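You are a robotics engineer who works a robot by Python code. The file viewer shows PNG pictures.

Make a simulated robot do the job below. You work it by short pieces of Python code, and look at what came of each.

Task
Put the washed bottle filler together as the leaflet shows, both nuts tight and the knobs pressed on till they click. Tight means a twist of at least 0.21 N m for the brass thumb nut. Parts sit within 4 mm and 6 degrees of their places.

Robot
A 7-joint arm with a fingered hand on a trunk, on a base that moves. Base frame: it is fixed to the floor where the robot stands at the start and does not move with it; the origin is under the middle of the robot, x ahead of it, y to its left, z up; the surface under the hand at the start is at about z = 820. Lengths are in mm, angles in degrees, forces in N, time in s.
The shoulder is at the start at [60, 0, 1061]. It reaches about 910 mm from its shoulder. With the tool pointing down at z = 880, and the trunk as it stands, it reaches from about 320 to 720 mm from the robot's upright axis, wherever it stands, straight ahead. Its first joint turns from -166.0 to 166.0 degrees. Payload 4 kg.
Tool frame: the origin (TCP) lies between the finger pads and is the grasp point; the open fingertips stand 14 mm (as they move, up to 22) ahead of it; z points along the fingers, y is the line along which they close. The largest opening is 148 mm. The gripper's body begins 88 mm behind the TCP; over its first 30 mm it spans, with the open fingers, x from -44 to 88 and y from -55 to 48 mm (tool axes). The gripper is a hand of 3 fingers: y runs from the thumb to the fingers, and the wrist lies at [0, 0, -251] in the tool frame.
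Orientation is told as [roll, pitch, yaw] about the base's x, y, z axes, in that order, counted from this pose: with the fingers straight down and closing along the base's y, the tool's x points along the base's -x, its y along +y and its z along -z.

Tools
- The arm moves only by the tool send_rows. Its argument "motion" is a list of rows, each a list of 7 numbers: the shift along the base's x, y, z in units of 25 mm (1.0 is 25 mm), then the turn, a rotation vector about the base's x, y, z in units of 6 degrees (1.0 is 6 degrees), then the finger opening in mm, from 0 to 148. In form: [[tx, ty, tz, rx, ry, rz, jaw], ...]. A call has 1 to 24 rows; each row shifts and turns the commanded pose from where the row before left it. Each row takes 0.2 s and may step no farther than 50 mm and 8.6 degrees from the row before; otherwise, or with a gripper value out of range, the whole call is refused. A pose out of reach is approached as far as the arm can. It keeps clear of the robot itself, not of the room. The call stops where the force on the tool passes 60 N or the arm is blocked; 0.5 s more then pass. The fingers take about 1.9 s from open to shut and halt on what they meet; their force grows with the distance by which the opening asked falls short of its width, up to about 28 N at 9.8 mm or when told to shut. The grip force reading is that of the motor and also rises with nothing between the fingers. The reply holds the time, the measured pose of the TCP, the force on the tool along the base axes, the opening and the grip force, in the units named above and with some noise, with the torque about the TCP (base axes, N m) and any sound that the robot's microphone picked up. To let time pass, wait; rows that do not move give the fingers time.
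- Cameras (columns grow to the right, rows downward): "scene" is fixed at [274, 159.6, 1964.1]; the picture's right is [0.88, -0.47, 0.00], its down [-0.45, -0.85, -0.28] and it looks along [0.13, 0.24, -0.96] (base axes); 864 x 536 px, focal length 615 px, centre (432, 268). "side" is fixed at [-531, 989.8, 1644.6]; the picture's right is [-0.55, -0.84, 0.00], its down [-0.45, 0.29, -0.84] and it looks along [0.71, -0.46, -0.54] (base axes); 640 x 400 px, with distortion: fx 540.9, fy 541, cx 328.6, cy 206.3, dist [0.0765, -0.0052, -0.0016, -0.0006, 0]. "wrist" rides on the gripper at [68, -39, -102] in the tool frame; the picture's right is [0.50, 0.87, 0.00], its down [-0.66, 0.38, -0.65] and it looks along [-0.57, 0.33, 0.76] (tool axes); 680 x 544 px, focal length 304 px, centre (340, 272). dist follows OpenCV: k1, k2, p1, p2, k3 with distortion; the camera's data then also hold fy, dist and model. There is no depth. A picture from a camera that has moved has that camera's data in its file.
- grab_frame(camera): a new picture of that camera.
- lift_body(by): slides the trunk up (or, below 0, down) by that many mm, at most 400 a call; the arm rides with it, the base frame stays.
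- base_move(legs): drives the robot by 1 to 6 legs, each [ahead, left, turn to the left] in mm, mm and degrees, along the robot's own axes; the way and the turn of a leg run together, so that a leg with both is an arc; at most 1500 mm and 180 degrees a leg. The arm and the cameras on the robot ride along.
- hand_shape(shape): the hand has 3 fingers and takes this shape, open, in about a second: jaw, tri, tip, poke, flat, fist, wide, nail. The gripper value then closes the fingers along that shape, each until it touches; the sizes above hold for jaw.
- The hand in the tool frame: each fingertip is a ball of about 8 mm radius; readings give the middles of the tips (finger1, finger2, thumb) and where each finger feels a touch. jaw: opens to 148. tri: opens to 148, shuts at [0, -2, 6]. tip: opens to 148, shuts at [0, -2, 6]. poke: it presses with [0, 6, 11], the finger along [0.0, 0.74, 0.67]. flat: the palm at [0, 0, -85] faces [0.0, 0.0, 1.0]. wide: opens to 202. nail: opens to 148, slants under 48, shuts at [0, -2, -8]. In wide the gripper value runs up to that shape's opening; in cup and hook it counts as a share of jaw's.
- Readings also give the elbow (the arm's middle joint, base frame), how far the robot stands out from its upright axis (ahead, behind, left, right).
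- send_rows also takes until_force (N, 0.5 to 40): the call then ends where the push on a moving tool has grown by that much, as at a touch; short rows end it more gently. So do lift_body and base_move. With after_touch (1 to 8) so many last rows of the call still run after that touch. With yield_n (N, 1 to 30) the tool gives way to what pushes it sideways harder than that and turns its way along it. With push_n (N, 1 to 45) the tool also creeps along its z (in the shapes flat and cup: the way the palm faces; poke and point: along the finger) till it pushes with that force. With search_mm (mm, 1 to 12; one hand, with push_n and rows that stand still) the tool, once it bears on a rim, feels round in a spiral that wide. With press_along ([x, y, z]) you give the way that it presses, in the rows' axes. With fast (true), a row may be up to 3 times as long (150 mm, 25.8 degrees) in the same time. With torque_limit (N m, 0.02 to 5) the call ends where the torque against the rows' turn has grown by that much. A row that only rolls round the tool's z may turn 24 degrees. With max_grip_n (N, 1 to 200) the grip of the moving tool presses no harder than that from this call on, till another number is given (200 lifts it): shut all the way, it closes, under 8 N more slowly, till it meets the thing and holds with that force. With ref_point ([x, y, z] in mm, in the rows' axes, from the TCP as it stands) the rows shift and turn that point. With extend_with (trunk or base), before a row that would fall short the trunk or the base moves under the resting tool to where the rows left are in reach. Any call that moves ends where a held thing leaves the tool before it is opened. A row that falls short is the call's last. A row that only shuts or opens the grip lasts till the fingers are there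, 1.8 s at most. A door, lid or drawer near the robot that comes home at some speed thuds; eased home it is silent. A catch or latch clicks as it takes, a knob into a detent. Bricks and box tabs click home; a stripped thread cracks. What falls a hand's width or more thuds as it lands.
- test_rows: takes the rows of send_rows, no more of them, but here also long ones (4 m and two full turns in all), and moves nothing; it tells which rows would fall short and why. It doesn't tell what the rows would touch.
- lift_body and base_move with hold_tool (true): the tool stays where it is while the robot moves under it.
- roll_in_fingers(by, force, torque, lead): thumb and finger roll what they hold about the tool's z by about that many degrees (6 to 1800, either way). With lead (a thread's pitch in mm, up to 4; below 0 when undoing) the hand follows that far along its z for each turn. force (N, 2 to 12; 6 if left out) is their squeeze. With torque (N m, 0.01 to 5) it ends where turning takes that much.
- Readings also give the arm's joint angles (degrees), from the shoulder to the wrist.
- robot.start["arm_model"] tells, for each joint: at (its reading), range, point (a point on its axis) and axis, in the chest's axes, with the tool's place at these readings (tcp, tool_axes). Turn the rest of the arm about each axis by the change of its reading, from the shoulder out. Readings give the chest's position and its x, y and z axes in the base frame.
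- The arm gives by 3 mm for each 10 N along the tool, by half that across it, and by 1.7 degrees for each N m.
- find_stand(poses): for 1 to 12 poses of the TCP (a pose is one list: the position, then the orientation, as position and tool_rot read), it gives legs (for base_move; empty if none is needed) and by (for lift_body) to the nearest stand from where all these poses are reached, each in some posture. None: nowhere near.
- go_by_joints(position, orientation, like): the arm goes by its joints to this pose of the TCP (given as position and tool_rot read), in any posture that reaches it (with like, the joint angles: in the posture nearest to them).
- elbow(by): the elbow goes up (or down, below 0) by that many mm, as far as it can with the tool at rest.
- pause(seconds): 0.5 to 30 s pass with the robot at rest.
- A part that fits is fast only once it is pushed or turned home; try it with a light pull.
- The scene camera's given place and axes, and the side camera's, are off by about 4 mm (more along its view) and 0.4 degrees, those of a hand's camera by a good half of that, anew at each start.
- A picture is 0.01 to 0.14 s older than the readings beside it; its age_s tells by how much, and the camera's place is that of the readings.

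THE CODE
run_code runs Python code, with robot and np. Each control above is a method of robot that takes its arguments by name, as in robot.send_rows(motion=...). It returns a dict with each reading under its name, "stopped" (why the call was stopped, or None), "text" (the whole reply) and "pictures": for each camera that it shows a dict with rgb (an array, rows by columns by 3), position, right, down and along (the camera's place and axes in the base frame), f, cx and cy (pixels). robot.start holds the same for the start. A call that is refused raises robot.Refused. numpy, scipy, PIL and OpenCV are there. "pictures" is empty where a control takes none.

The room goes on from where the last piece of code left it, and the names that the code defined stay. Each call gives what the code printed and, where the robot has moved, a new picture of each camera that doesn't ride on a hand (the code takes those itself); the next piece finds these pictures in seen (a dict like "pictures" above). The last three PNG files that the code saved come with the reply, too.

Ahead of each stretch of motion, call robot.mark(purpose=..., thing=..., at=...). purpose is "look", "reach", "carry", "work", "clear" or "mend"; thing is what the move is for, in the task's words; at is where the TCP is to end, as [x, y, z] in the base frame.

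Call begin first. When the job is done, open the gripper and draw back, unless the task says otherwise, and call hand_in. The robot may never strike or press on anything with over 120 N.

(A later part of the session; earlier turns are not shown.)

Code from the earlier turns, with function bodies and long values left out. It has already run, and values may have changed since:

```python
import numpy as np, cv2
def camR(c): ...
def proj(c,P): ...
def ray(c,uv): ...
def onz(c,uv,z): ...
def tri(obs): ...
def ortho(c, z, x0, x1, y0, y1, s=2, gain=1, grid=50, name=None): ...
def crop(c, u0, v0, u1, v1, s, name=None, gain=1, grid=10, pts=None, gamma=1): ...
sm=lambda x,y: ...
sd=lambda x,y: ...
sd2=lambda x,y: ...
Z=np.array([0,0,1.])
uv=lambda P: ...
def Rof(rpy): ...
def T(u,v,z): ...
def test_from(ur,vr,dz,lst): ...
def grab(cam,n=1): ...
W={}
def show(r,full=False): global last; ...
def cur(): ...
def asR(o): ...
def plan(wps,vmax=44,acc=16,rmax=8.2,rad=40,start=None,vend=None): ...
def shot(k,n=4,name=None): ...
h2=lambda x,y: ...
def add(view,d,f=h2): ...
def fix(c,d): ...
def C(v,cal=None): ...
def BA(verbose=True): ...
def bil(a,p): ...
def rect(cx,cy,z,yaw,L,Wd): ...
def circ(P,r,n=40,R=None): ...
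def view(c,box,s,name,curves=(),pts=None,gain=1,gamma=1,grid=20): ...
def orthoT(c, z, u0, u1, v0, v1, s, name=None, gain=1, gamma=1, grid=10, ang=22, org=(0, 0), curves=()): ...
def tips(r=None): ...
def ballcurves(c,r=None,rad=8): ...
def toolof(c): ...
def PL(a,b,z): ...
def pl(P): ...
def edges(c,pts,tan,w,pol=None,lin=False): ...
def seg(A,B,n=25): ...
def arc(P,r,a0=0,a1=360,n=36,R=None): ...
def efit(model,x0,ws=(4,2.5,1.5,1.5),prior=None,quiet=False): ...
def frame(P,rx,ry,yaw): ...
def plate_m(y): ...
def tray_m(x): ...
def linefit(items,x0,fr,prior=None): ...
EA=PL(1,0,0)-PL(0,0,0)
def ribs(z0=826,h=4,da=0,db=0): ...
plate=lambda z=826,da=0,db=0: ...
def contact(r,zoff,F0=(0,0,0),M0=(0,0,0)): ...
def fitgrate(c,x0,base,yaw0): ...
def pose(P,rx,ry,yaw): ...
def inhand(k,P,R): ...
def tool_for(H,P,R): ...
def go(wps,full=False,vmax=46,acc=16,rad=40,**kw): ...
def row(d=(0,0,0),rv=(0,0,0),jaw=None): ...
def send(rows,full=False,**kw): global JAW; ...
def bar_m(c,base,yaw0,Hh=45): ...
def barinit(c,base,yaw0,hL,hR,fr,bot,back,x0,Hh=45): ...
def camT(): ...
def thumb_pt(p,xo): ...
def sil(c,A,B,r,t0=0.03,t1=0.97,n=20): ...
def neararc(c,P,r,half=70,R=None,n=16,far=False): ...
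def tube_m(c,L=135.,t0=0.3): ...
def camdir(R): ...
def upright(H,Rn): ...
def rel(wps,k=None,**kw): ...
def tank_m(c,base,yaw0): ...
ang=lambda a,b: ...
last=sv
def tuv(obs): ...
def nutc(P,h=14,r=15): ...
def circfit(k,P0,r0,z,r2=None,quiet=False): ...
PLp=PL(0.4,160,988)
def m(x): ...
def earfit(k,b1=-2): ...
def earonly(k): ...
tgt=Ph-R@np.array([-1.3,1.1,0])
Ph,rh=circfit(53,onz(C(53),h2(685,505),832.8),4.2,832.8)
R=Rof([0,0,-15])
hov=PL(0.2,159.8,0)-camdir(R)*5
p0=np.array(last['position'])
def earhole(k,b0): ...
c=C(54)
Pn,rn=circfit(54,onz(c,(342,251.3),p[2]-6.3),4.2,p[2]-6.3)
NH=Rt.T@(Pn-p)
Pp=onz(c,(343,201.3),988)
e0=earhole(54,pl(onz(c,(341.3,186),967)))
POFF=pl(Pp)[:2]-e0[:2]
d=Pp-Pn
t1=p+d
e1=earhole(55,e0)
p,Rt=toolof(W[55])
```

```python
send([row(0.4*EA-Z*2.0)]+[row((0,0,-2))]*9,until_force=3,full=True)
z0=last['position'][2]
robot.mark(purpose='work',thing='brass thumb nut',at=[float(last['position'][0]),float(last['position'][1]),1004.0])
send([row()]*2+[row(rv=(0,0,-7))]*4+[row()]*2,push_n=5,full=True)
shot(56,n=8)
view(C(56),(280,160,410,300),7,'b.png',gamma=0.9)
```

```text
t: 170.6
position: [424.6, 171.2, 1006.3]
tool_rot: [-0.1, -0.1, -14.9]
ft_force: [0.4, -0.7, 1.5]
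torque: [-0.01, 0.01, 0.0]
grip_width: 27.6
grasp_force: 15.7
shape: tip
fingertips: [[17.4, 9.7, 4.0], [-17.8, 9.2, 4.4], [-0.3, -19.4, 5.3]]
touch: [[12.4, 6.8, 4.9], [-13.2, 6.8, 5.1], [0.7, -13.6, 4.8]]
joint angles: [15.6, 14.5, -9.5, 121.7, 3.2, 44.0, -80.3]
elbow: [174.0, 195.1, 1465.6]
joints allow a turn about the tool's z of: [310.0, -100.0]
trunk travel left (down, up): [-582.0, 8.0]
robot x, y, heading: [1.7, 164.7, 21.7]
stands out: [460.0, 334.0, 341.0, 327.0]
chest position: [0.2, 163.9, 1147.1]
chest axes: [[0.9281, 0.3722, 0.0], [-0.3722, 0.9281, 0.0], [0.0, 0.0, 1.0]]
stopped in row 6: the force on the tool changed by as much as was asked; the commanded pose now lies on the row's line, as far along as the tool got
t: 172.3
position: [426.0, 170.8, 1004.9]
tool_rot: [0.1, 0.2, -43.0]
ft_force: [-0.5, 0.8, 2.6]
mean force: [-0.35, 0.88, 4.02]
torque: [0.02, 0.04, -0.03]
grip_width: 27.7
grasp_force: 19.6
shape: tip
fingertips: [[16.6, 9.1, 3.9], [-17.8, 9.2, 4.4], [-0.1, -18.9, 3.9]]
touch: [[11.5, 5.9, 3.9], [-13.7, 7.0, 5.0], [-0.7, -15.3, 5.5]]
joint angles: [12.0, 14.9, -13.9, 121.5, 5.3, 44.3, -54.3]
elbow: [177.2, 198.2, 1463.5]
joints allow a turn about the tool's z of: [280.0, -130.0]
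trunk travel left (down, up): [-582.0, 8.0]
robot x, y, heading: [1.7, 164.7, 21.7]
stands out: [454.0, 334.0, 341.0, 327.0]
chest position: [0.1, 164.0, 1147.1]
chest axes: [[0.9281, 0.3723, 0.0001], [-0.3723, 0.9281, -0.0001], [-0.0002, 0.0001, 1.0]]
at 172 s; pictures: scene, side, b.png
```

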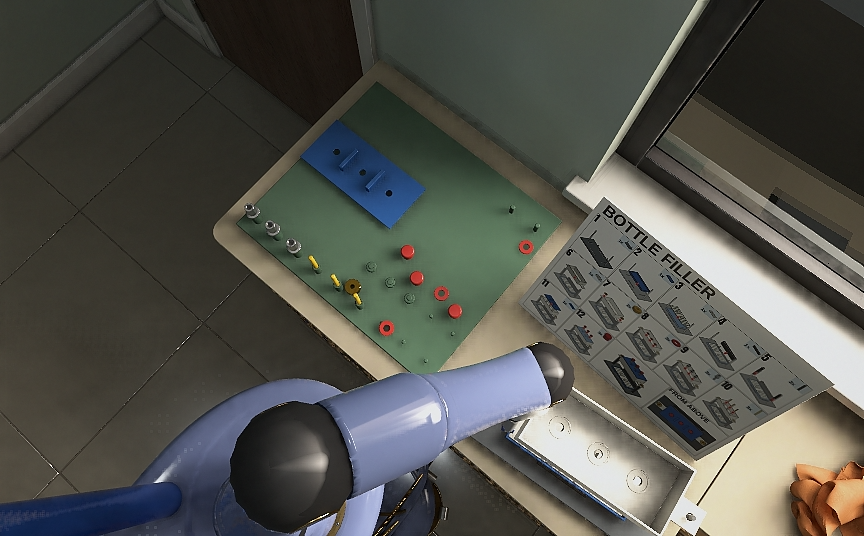

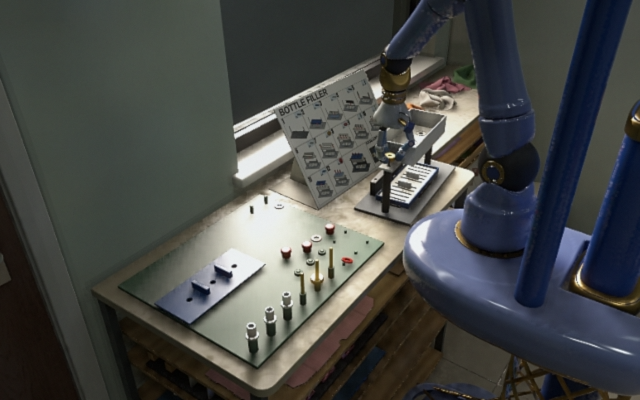

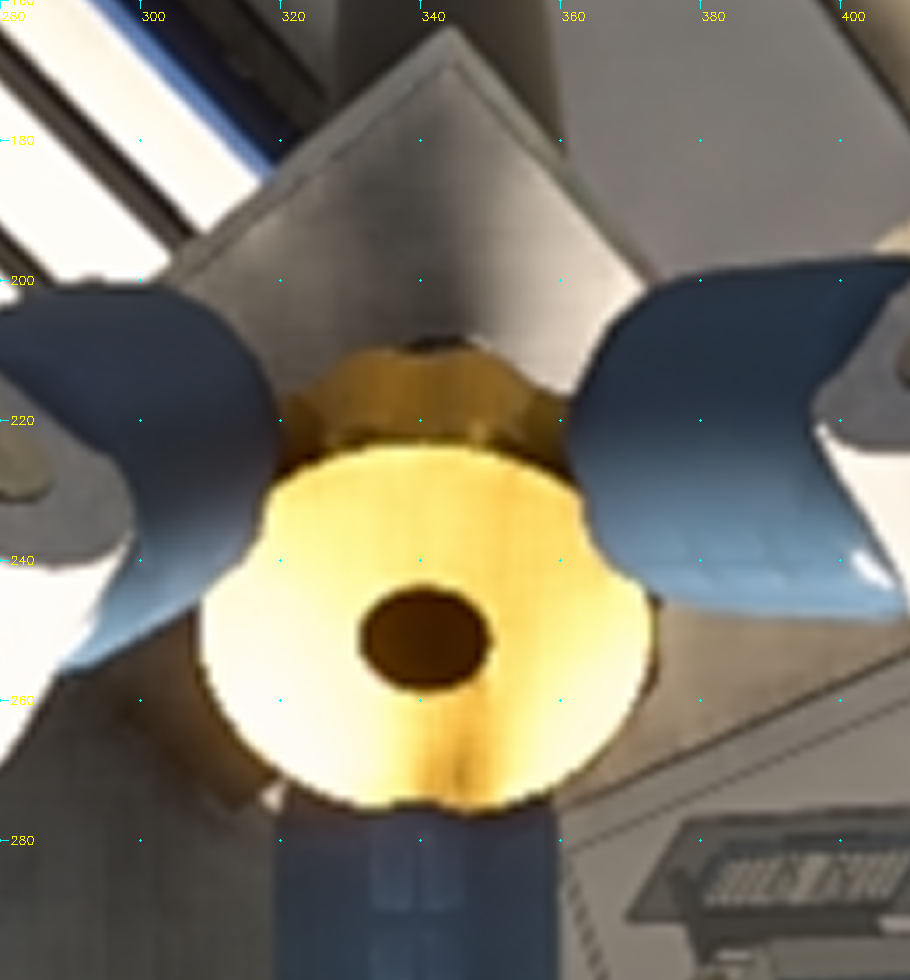

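```python
send([row((0,0,0.8),jaw=27),row(jaw=33),row()],full=True)
shot(57,n=8)
view(C(57),(280,160,410,300),7,'b.png',gamma=0.9)
d5=grab('side',8); crop(C(d5),365,125,415,185,16,'a.png')
```

```text
t: 173.6
position: [425.7, 171.6, 1005.2]
tool_rot: [0.0, 0.2, -43.0]
ft_force: [-0.4, -0.2, 0.2]
mean force: [-0.18, -0.15, 0.64]
torque: [0.01, 0.0, 0.02]
grip_width: 33.3
grasp_force: 0.0
shape: tip
fingertips: [[18.6, 9.7, 3.4], [-19.9, 9.9, 4.8], [0.5, -23.9, 5.2]]
touch: [-, [-12.9, 5.9, 6.4], [-0.2, -15.1, 3.6]]
joint angles: [12.0, 15.0, -13.9, 121.5, 5.3, 44.3, -54.3]
elbow: [178.6, 198.2, 1467.4]
joints allow a turn about the tool's z of: [280.0, -130.0]
trunk travel left (down, up): [-582.0, 8.0]
robot x, y, heading: [1.7, 164.7, 21.7]
stands out: [455.0, 334.0, 341.0, 327.0]
chest position: [0.2, 163.9, 1147.0]
chest axes: [[0.9281, 0.3723, 0.0], [-0.3723, 0.9281, 0.0], [0.0, 0.0, 1.0]]
at 174 s; pictures: scene, side, b.png, a.png
```

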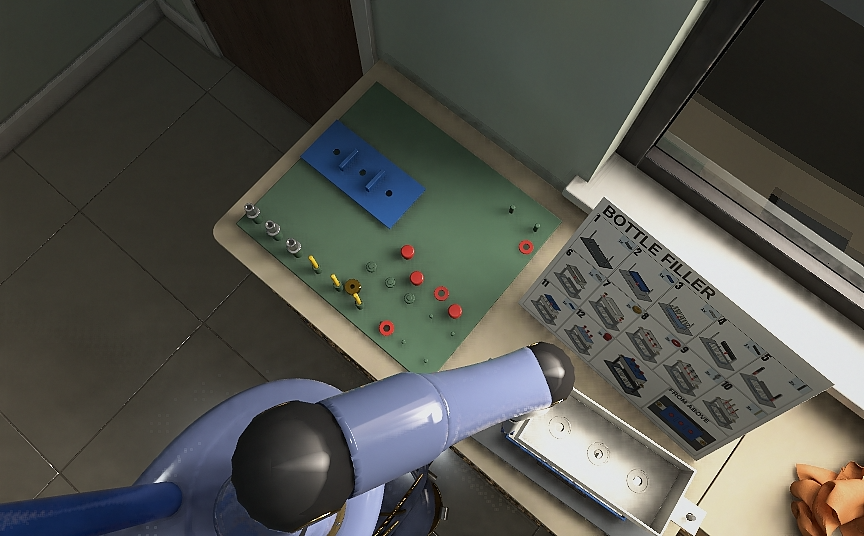

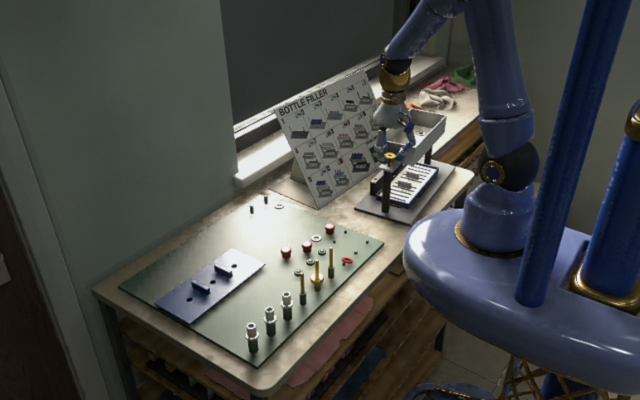

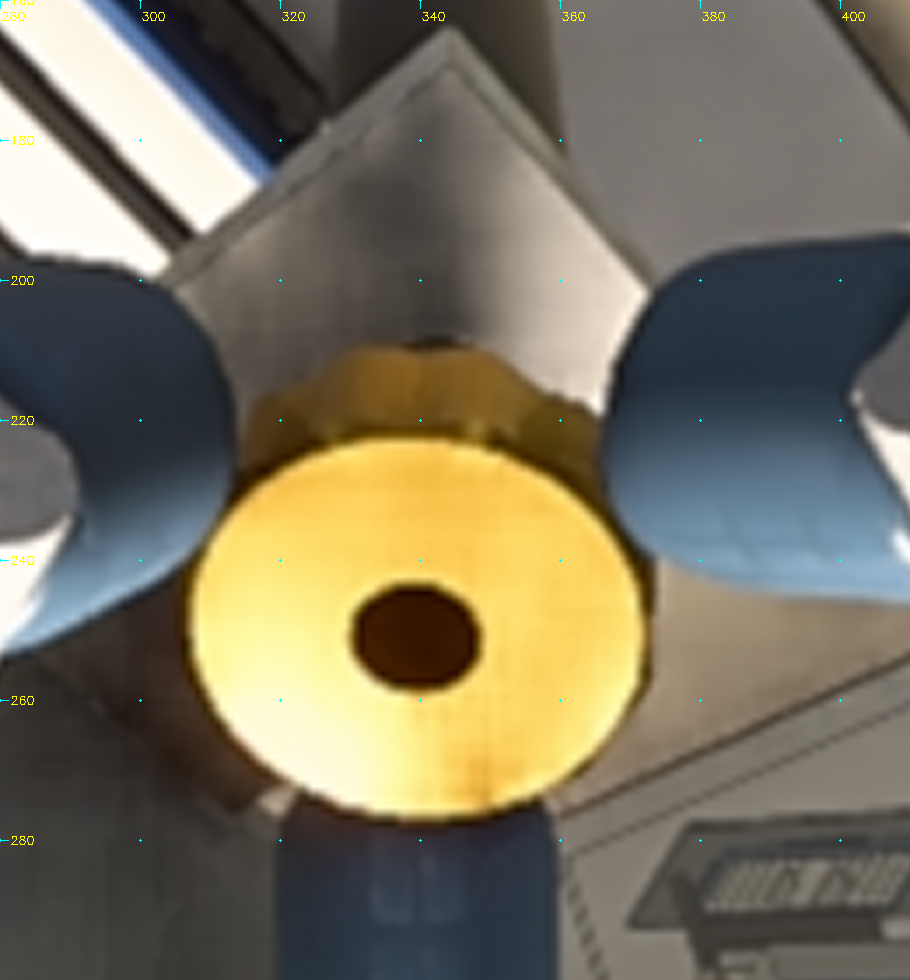

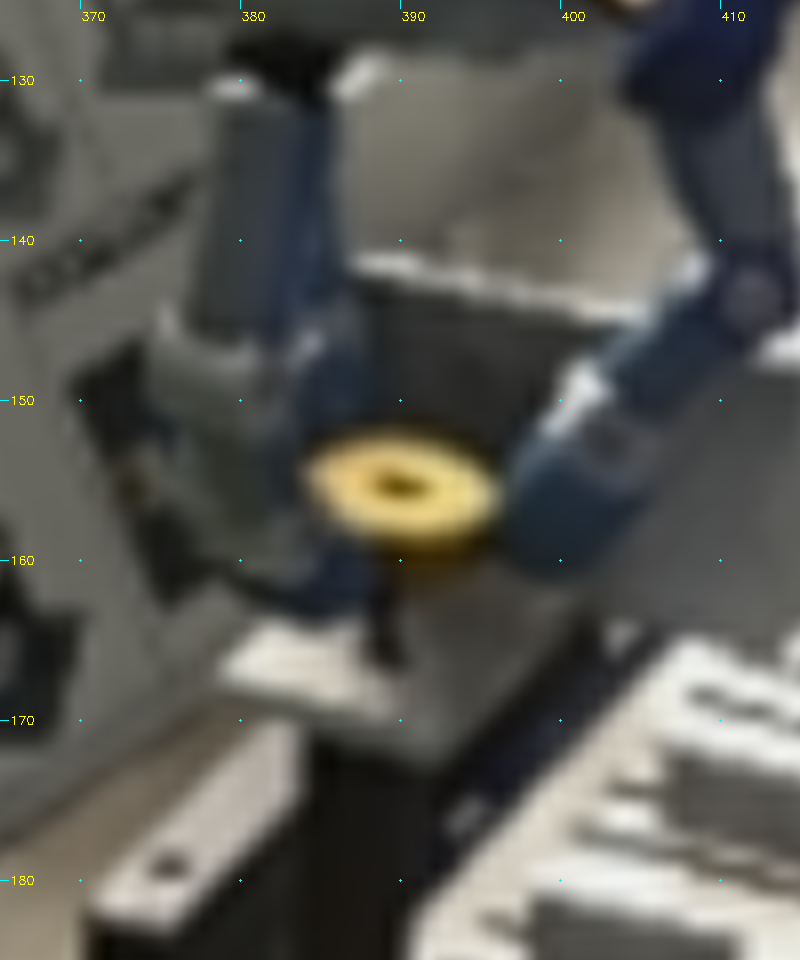

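```python
def nutpose(k,arcs=None,z=None):
    c=C(k); p,Rt=toolof(W[k]); z=p[2]-6.3 if z is None else z
    P0=onz(c,(340.5,251),z)
    cd=camdir(Rt); a0=np.degrees(np.arctan2(cd[1],cd[0]))
    def m(x):
        P=np.array([x[0],x[1],z]); R=frame(P,x[2],x[3],0)
        R=R if isinstance(R,np.ndarray) else R
        from scipy.spatial.transform import Rotation as Ro
        R=Ro.from_rotvec(np.radians([x[2],x[3],0])).as_matrix()
        out=[(c,arc(P,x[4],R=R))]
        for a in (0,120,240): out.append((c,arc(P,x[5],a0+a-30,a0+a+30,14,R=R)))
        return out
    x=efit(m,[P0[0],P0[1],0,0,4.2,14.3]); return x
for k in (48,54,55,56,57):
    x=nutpose(k); print(k,pl(np.array([x[0],x[1],0]))[:2])
```

```text
fit [ 4.3685e+02  1.7093e+02  7.2000e-01 -2.6000e-01  4.2600e+00  1.4450e+01] inl 78/78 med 0.08
48 [  9.62 155.09]
fit [ 4.3369e+02  1.7346e+02 -1.1200e+00 -3.8000e-01  4.1900e+00  1.4200e+01] inl 78/78 med 0.09
54 [  7.96 158.78]
fit [ 4.2708e+02  1.7083e+02 -1.0300e+00 -1.1000e-01  4.2000e+00  1.4210e+01] inl 78/78 med 0.08
55 [  0.88 159.43]
fit [425.94 170.04   1.19  -1.6    4.21  14.36] inl 78/78 med 0.08
56 [ -0.5  159.25]
fit [425.58 168.12   2.52  -3.33   4.21  14.38] inl 78/78 med 0.06
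57 [ -1.69 157.7 ]
at 174 s; pictures: none, as the robot has not moved
```

```python
send([row((0,0,1.5),jaw=36.5),row((0,0,1.5)),row()],full=True)
shot(58,n=8)
x=nutpose(58,z=998.7); print(pl(np.array([x[0],x[1],0]))[:2])
view(C(58),(280,160,410,300),7,'b.png',gamma=0.9)
d5=grab('side',8); crop(C(d5),365,125,415,185,16,'a.png')
```

```text
t: 174.7
position: [425.0, 170.3, 1007.7]
tool_rot: [0.0, 0.2, -43.0]
ft_force: [-0.3, 0.0, 0.4]
torque: [0.0, -0.01, 0.0]
grip_width: 36.3
grasp_force: 0.1
shape: tip
fingertips: [[21.7, 12.2, 5.1], [-22.6, 12.4, 5.6], [0.0, -26.6, 6.1]]
joint angles: [12.0, 14.8, -13.9, 121.3, 5.2, 44.6, -54.2]
elbow: [176.6, 199.8, 1464.7]
joints allow a turn about the tool's z of: [280.0, -130.0]
trunk travel left (down, up): [-582.0, 8.0]
robot x, y, heading: [1.7, 164.7, 21.7]
stands out: [457.0, 334.0, 341.0, 327.0]
chest position: [0.3, 164.0, 1147.1]
chest axes: [[0.9281, 0.3723, 0.0], [-0.3723, 0.9281, 0.0], [0.0, 0.0, 1.0]]
fit [429.64 169.64 -31.82 -51.5    4.24  13.76] inl 26/78 med 0.36
[  2.62 157.21]
at 175 s; pictures: scene, side, b.png, a.png
```

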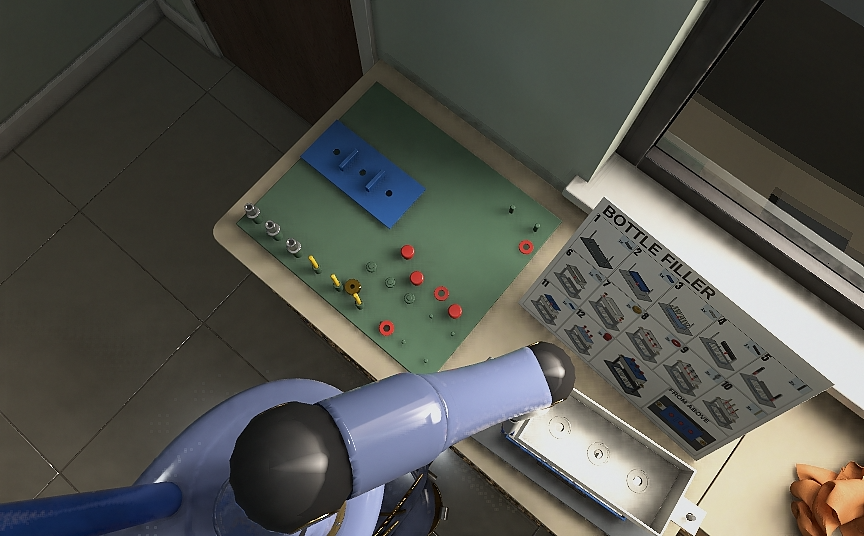

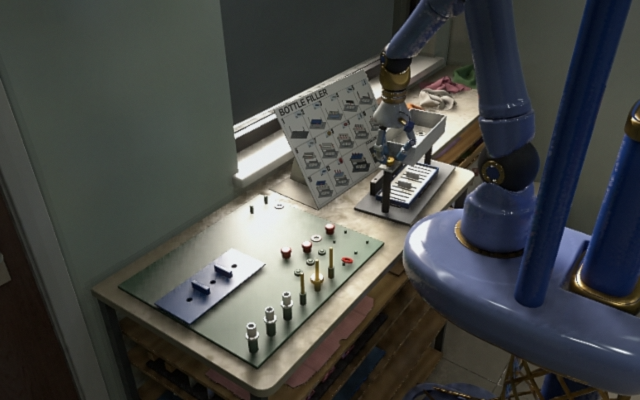

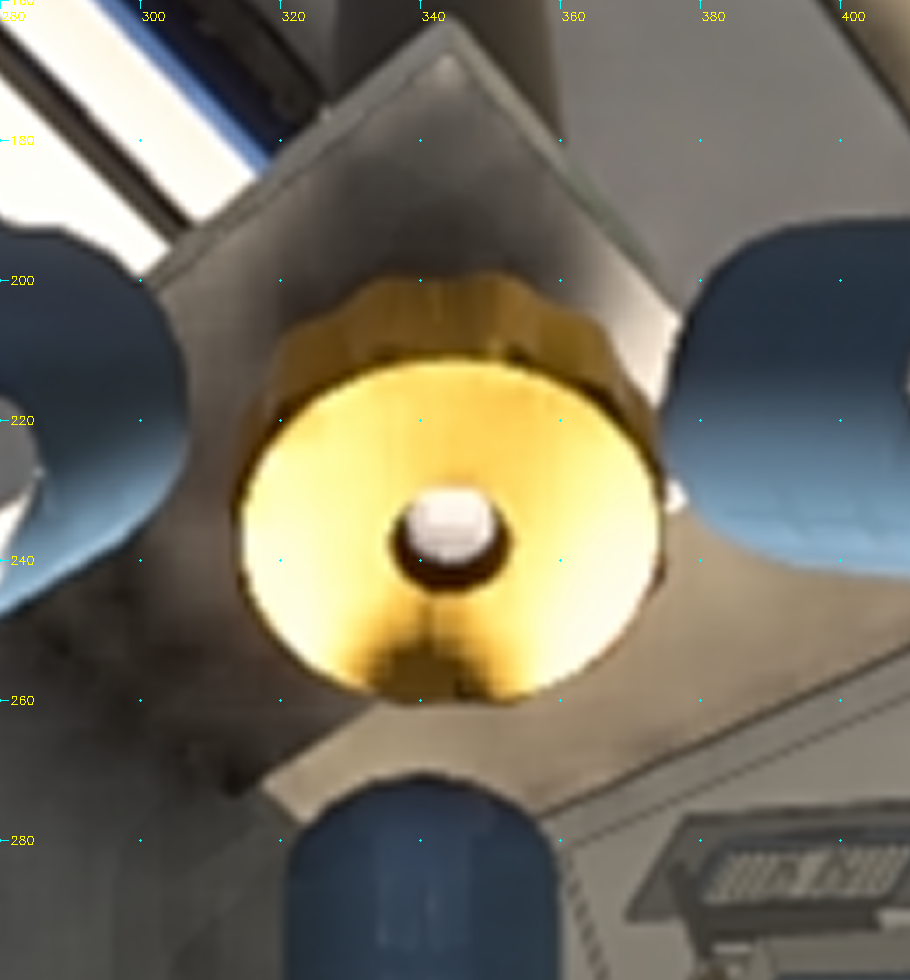

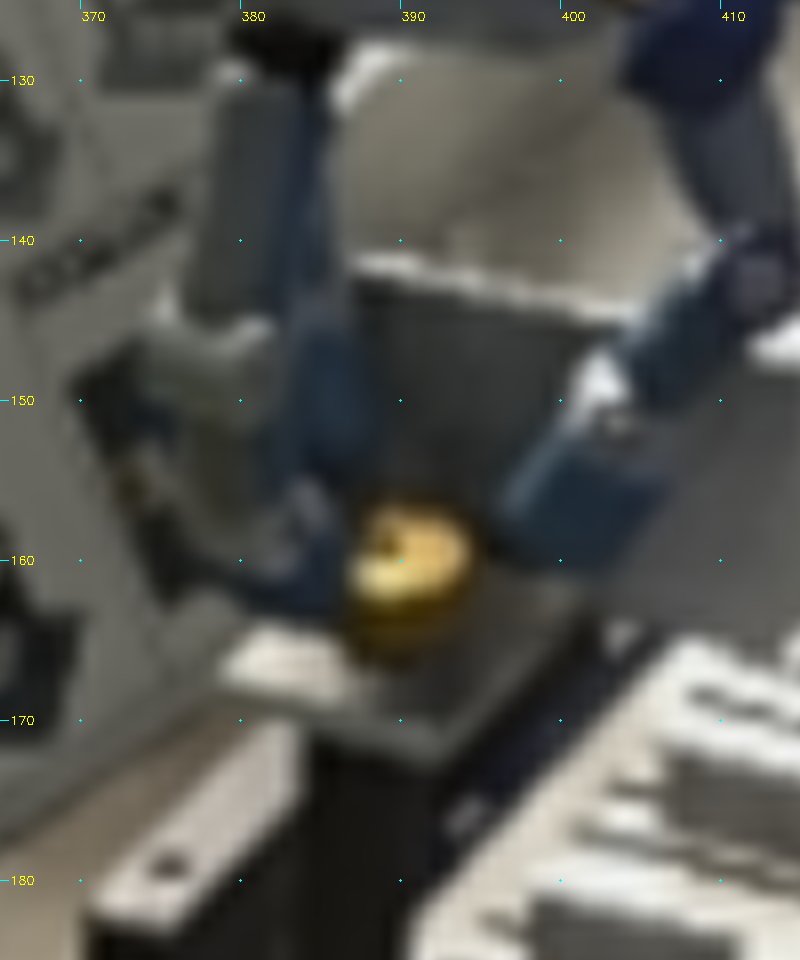

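```python
from scipy.spatial.transform import Rotation as Ro
def nutpose2(k,px,z,full=True,rfix=None,az=(0,120,240),half=30):
    c=C(k); p,Rt=toolof(W[k]); P0=onz(c,px,z)
    cd=camdir(Rt); a0=np.degrees(np.arctan2(cd[1],cd[0]))
    def m(x):
        P=np.array([x[0],x[1],z]); R=Ro.from_rotvec(np.radians([x[2],x[3],0])).as_matrix()
        return [(c,arc(P,x[4],a0+a-half,a0+a+half,14,R=R)) for a in az]
    x=efit(m,[P0[0],P0[1],0,0,14.3]); P=np.array([x[0],x[1],z])
    print(k,'pl',pl(P),'tool',np.round(Rt.T@(P-p),2),'r',round(x[4],2)); return P,x
for z in (986,989,992):
    P,x=nutpose2(58,(344.3,237),z,az=(0,60,120,240,300),half=28)
print(onz(C(58),(344.7,234.8),988),pl(onz(C(58),(344.7,234.8),988)))
print(pl(tri([(C(58),(344.3,237.3)),(C(d5),(388.9,159))])[0]))
P,x=nutpose2(58,(344.3,237),989,az=(0,60,120,240,300),half=28)
view(C(58),(300,185,390,275),10,'b.png',curves=[circ(P,14.3),circ(P-12*Z,15),circ(P-14.5*Z,15),circ(P,4.2),circ(P-Z,3)],gamma=0.9)
view(C(d5),(370,145,405,180),24,'a.png',curves=[circ(P,14.3),circ(P-12*Z,15),circ(P-22*Z,15)],gamma=0.6)
```

```text
fit [ 4.3034e+02  1.7103e+02 -2.5000e-01  4.0000e-01  1.4650e+01] inl 70/70 med 0.06
58 pl [  3.87 158.13 986.  ] tool [-4.22  3.77 22.27] r 14.65
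fit [ 4.2836e+02  1.7144e+02 -2.4000e-01  3.9000e-01  1.4300e+01] inl 70/70 med 0.06
58 pl [  2.29 159.39 989.  ] tool [-2.47  2.72 19.28] r 14.3
fit [ 4.2638e+02  1.7185e+02 -2.4000e-01  3.8000e-01  1.3950e+01] inl 70/70 med 0.06
58 pl [7.1000e-01 1.6066e+02 9.9200e+02] tool [-0.73  1.66 16.29] r 13.95
[427.34003687 171.86257247 988.        ] [  1.58 160.24 988.  ]
[-2.6000e-01  1.6059e+02  9.9130e+02]
fit [ 4.2836e+02  1.7144e+02 -2.4000e-01  3.9000e-01  1.4300e+01] inl 70/70 med 0.06
58 pl [  2.29 159.39 989.  ] tool [-2.47  2.72 19.28] r 14.3
at 175 s; pictures: b.png, a.png
```

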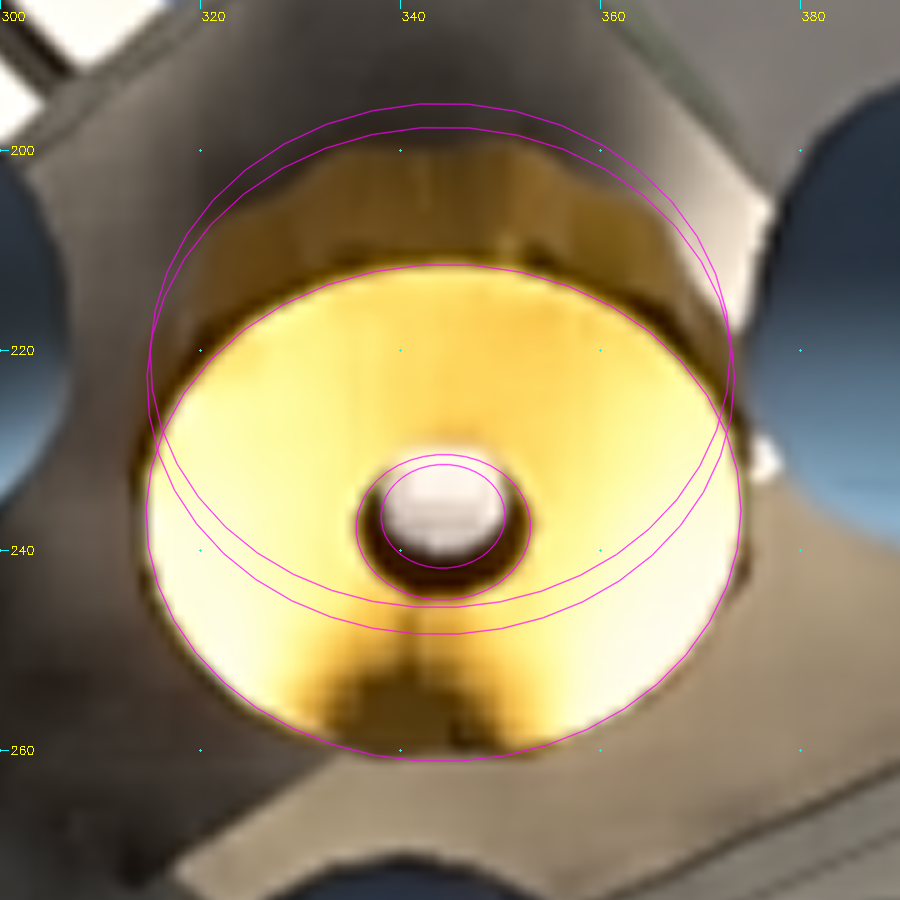

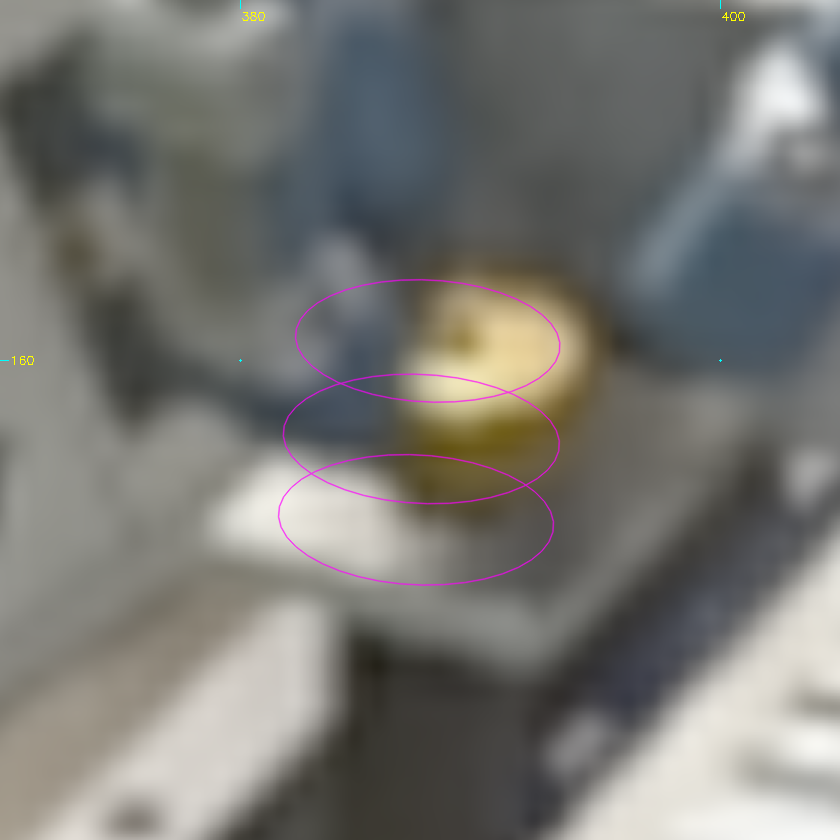

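```python
def dirv(a): a=np.radians(a); return np.array([np.cos(a),np.sin(a),0])
POSTL=np.array([427.2,171.3,0])
yaw=-43; OP=116; rt=8+OP/2
fdir=dirv(yaw+30)
p0=np.array(last['position'])
ball=POSTL+29*fdir
tg=ball-rt*fdir; tg[2]=1011
d=tg-p0
robot.mark(purpose='work',thing='brass thumb nut',at=[float(tg[0]),float(tg[1]),995.0])
fr=[0.10,0.18,0.2,0.2,0.18,0.14]; js=[36.5,50,66,82,98,110]
rows=[row(np.array([d[0]*f,d[1]*f,dz]),jaw=j) for f,j,dz in zip(fr,js,[3,1,0,0,0,-2])]
rows+=[row((0,0,-5),jaw=OP),row((0,0,-6)),row((0,0,995-p0[2]+9))]
print(robot.test_rows(motion=[[*q[:6],q[6] if q[6] is not None else OP] for q in rows])['text'])
send(rows,full=True)
shot(59,n=8,name='a.png')
```

```text
every row is in reach
fingertips at the last pose, as now bent (base frame): [[384.0, 204.0, 990.0], [416.0, 173.0, 989.0], [374.0, 161.0, 989.0]]
t: 177.0
position: [387.6, 181.5, 1005.1]
tool_rot: [1.1, -1.5, -43.0]
ft_force: [-16.2, 3.7, 27.7]
torque: [-0.27, -1.17, -0.04]
grip_width: 102.0
grasp_force: 0.1
shape: tip
fingertips: [[56.7, 32.8, 5.8], [-41.8, 24.1, 4.8], [0.0, -66.5, 5.8]]
touch: [-, [-42.8, 24.2, 13.9], -]
joint angles: [9.9, 8.9, -13.8, 130.4, 3.0, 39.3, -50.8]
elbow: [144.9, 193.2, 1475.9]
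joints allow a turn about the tool's z of: [280.0, -130.0]
trunk travel left (down, up): [-582.0, 8.0]
robot x, y, heading: [1.5, 164.8, 21.7]
stands out: [434.0, 334.0, 343.0, 327.0]
chest position: [-3.4, 164.6, 1147.0]
chest axes: [[0.928, 0.3725, 0.0026], [-0.3725, 0.928, -0.0014], [-0.0029, 0.0003, 1.0]]
at 177 s; pictures: scene, side, a.png
```

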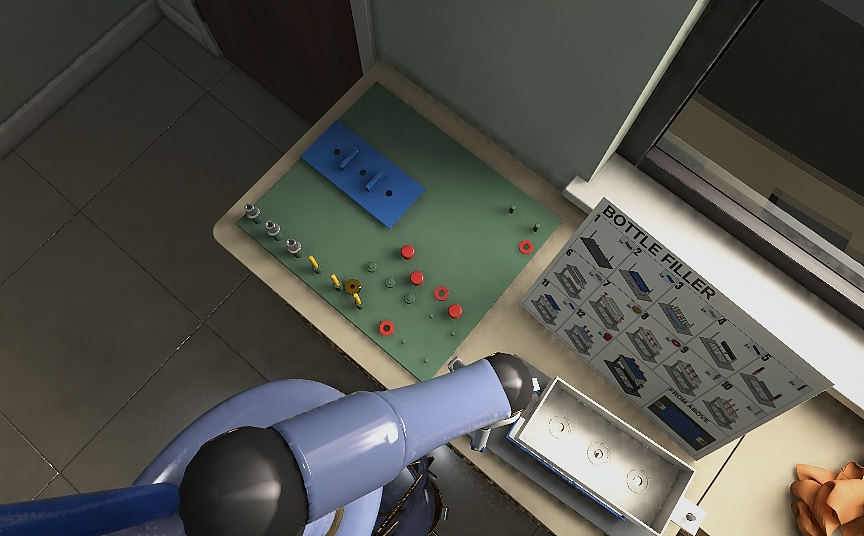

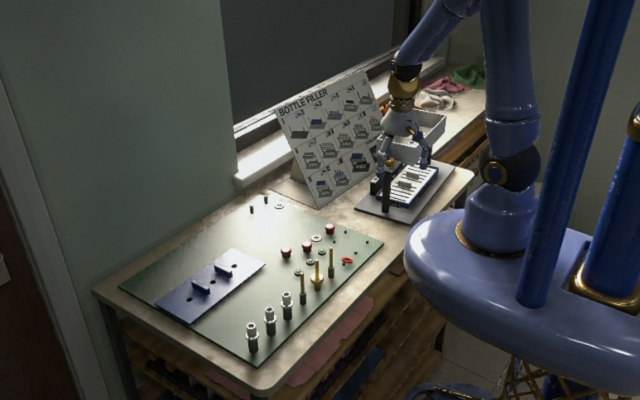

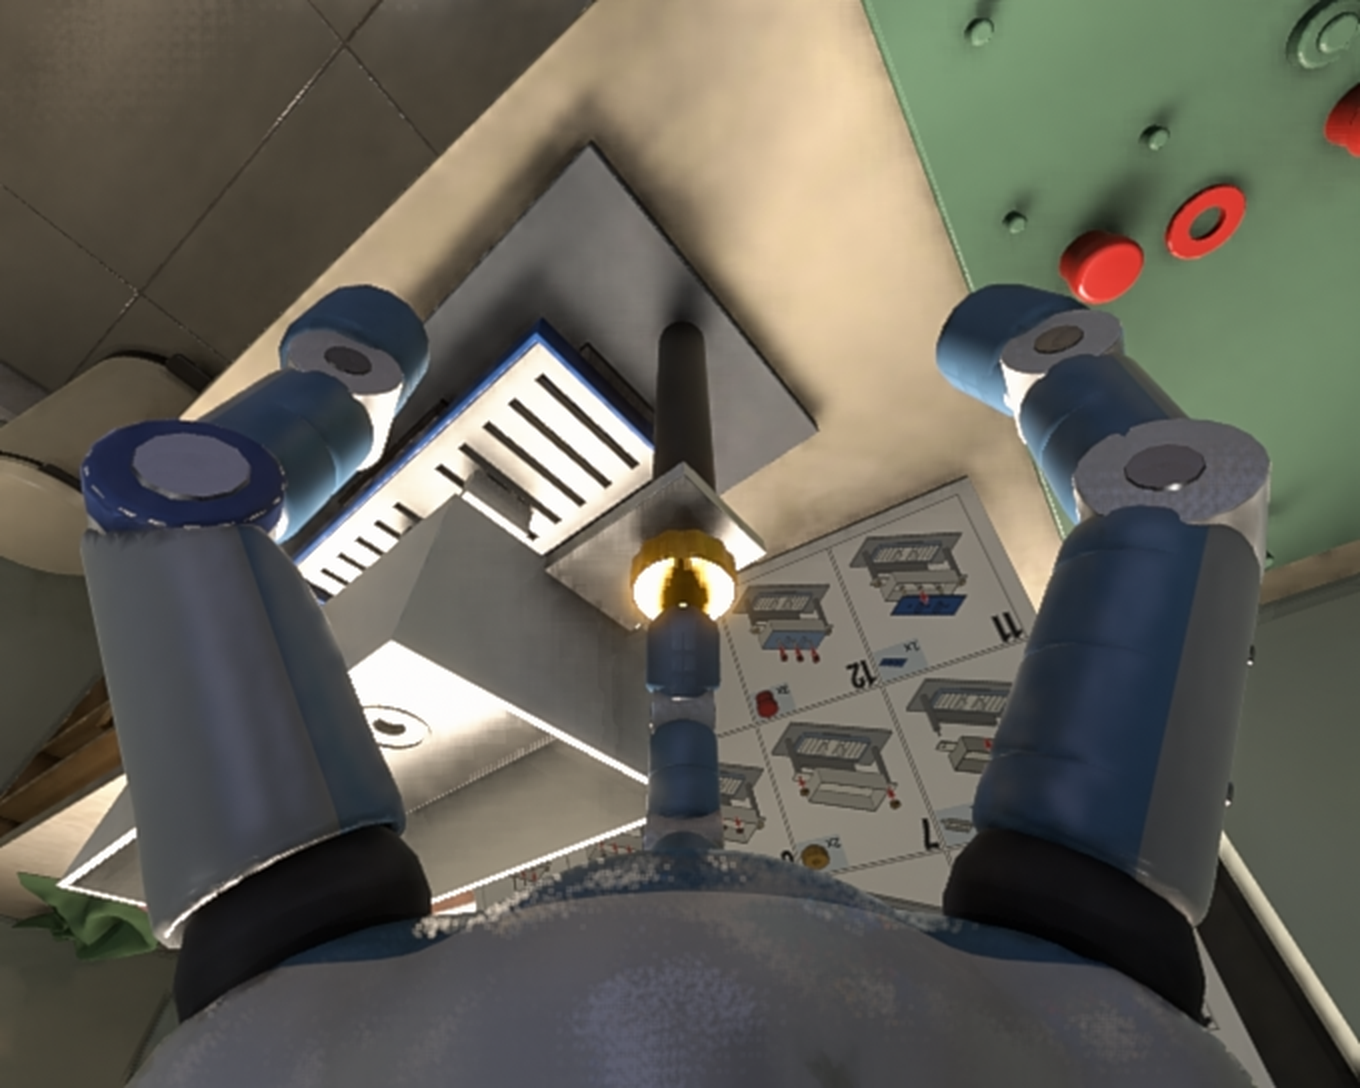

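```python
robot.mark(purpose='mend',thing='brass thumb nut',at=[float(tg[0]),float(tg[1]),1010.0])
send([row((0,0,9)),row((0,0,6)),row(),row()],full=True)
shot(60,n=8,name='a.png')
view(C(60),(290,230,400,350),8,'b.png',gamma=0.9)
```

```text
t: 178.1
position: [391.4, 179.8, 1011.5]
tool_rot: [0.0, 0.1, -43.1]
ft_force: [-0.2, -0.4, 0.3]
mean force: [0.4, 0.05, 0.53]
torque: [-0.01, -0.03, 0.0]
grip_width: 119.5
grasp_force: 0.0
shape: tip
fingertips: [[56.7, 32.8, 5.8], [-56.7, 32.8, 5.9], [0.0, -66.5, 5.8]]
joint angles: [10.3, 9.3, -13.7, 128.2, 3.4, 42.9, -51.4]
elbow: [145.2, 194.9, 1472.5]
joints allow a turn about the tool's z of: [280.0, -120.0]
trunk travel left (down, up): [-582.0, 8.0]
robot x, y, heading: [1.7, 164.7, 21.7]
stands out: [442.0, 334.0, 341.0, 327.0]
chest position: [0.6, 164.3, 1148.4]
chest axes: [[0.9281, 0.3723, -0.0001], [-0.3723, 0.9281, 0.0], [0.0, 0.0001, 1.0]]
at 178 s; pictures: scene, side, a.png, b.png
```

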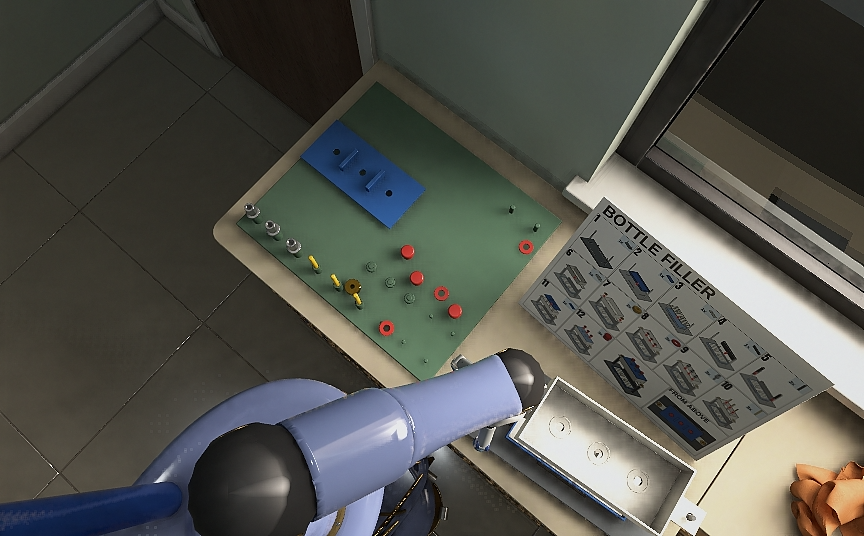

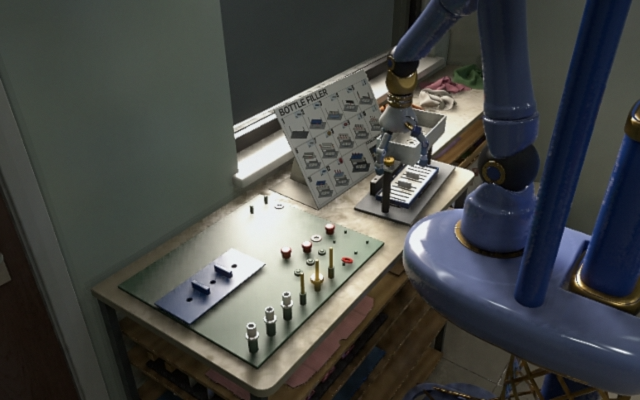

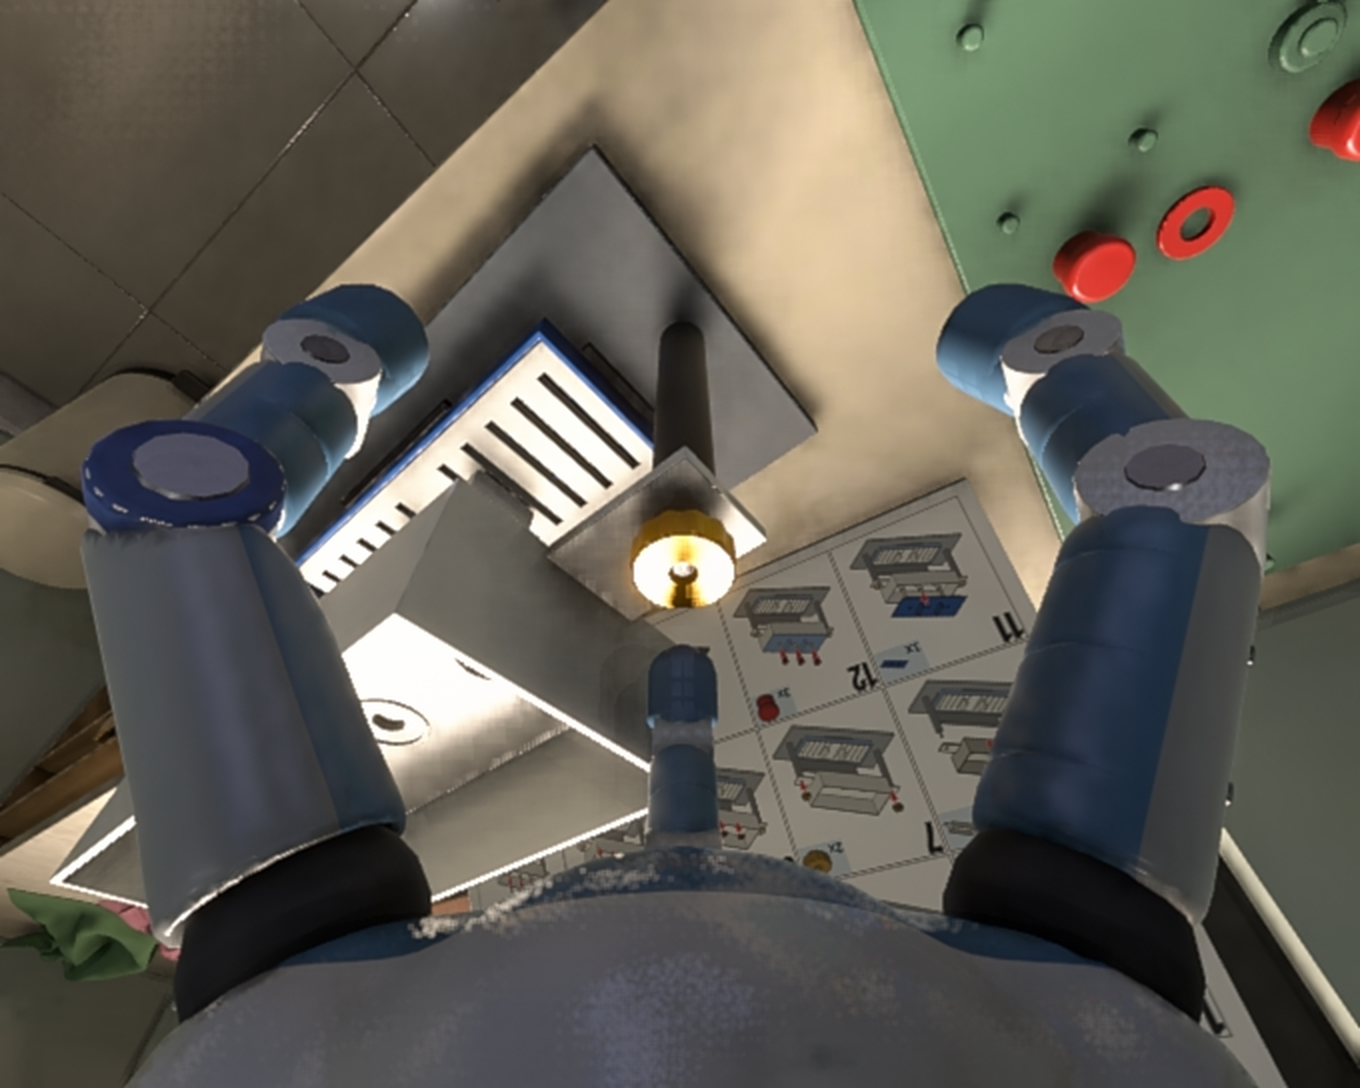

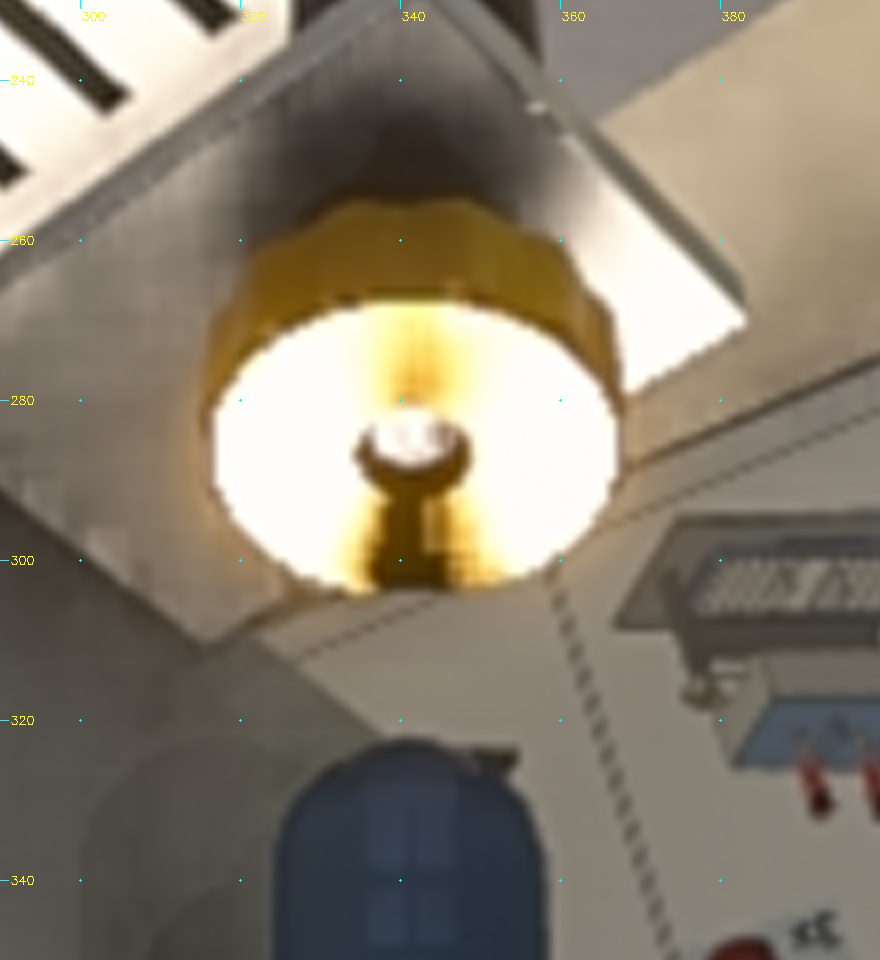

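```python
robot.mark(purpose='work',thing='brass thumb nut',at=[float(tg[0]),float(tg[1]),990.0])
RUB={'az':-12.5,'R':28.7}
def rubrows(daz,R1,dz,step=18,spiral=3,dc=(0,0,0)):
    n=int(round(abs(daz)/step)); az0=RUB['az']; R0=RUB['R']; prev=R0*dirv(az0); rows=[]
    for i in range(1,n+1):
        f=min(1,i/spiral); az=az0-daz*i/n; R=R0+(R1-R0)*f
        q=R*dirv(az)+np.array(dc)*f; rows.append(row(q-prev+Z*dz/n)); prev=q
    RUB['az']=az0-daz; RUB['R']=R1
    return rows
rows=[row((0,0,-6)),row((0,0,-7)),row((0,0,-4))]+rubrows(216,19.8,-0.8)+[row(),row()]
send(rows,full=True)
def ballpos(r=None,i=1):
    r=r or last; return np.array(r['position'])+Rof(r['tool_rot'])@np.array(r['fingertips'][i])
b=ballpos()-POSTL; print('ball',b,np.hypot(*b[:2]),np.degrees(np.arctan2(b[1],b[0])),RUB)
shot(61,n=8)
view(C(61),(290,270,400,390),8,'b.png',gamma=0.9)
```

```text
t: 182.0
position: [348.9, 202.5, 991.9]
tool_rot: [0.0, 0.2, -42.9]
ft_force: [-2.6, 3.1, -0.6]
mean force: [-2.76, 1.83, 0.32]
torque: [0.0, 0.03, 0.15]
grip_width: 115.8
grasp_force: 0.0
shape: tip
fingertips: [[56.7, 32.8, 5.8], [-54.3, 34.6, 5.9], [0.0, -66.5, 5.8]]
touch: [-, [-64.3, 35.4, -1.1], -]
joint angles: [7.7, 5.8, -11.7, 137.2, 2.1, 37.2, -46.3]
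elbow: [126.4, 196.8, 1481.9]
joints allow a turn about the tool's z of: [220.0, -130.0]
trunk travel left (down, up): [-582.0, 8.0]
robot x, y, heading: [1.7, 164.7, 21.7]
stands out: [411.0, 334.0, 341.0, 327.0]
chest position: [0.2, 164.6, 1148.4]
chest axes: [[0.9281, 0.3724, 0.0001], [-0.3724, 0.9281, -0.0004], [-0.0003, 0.0003, 1.0]]
ball [-14.98530747  19.59708565 985.81049357] 24.669925127825177 127.40406668598659 {'az': -228.5, 'R': 19.8}
at 182 s; pictures: scene, side, b.png
```

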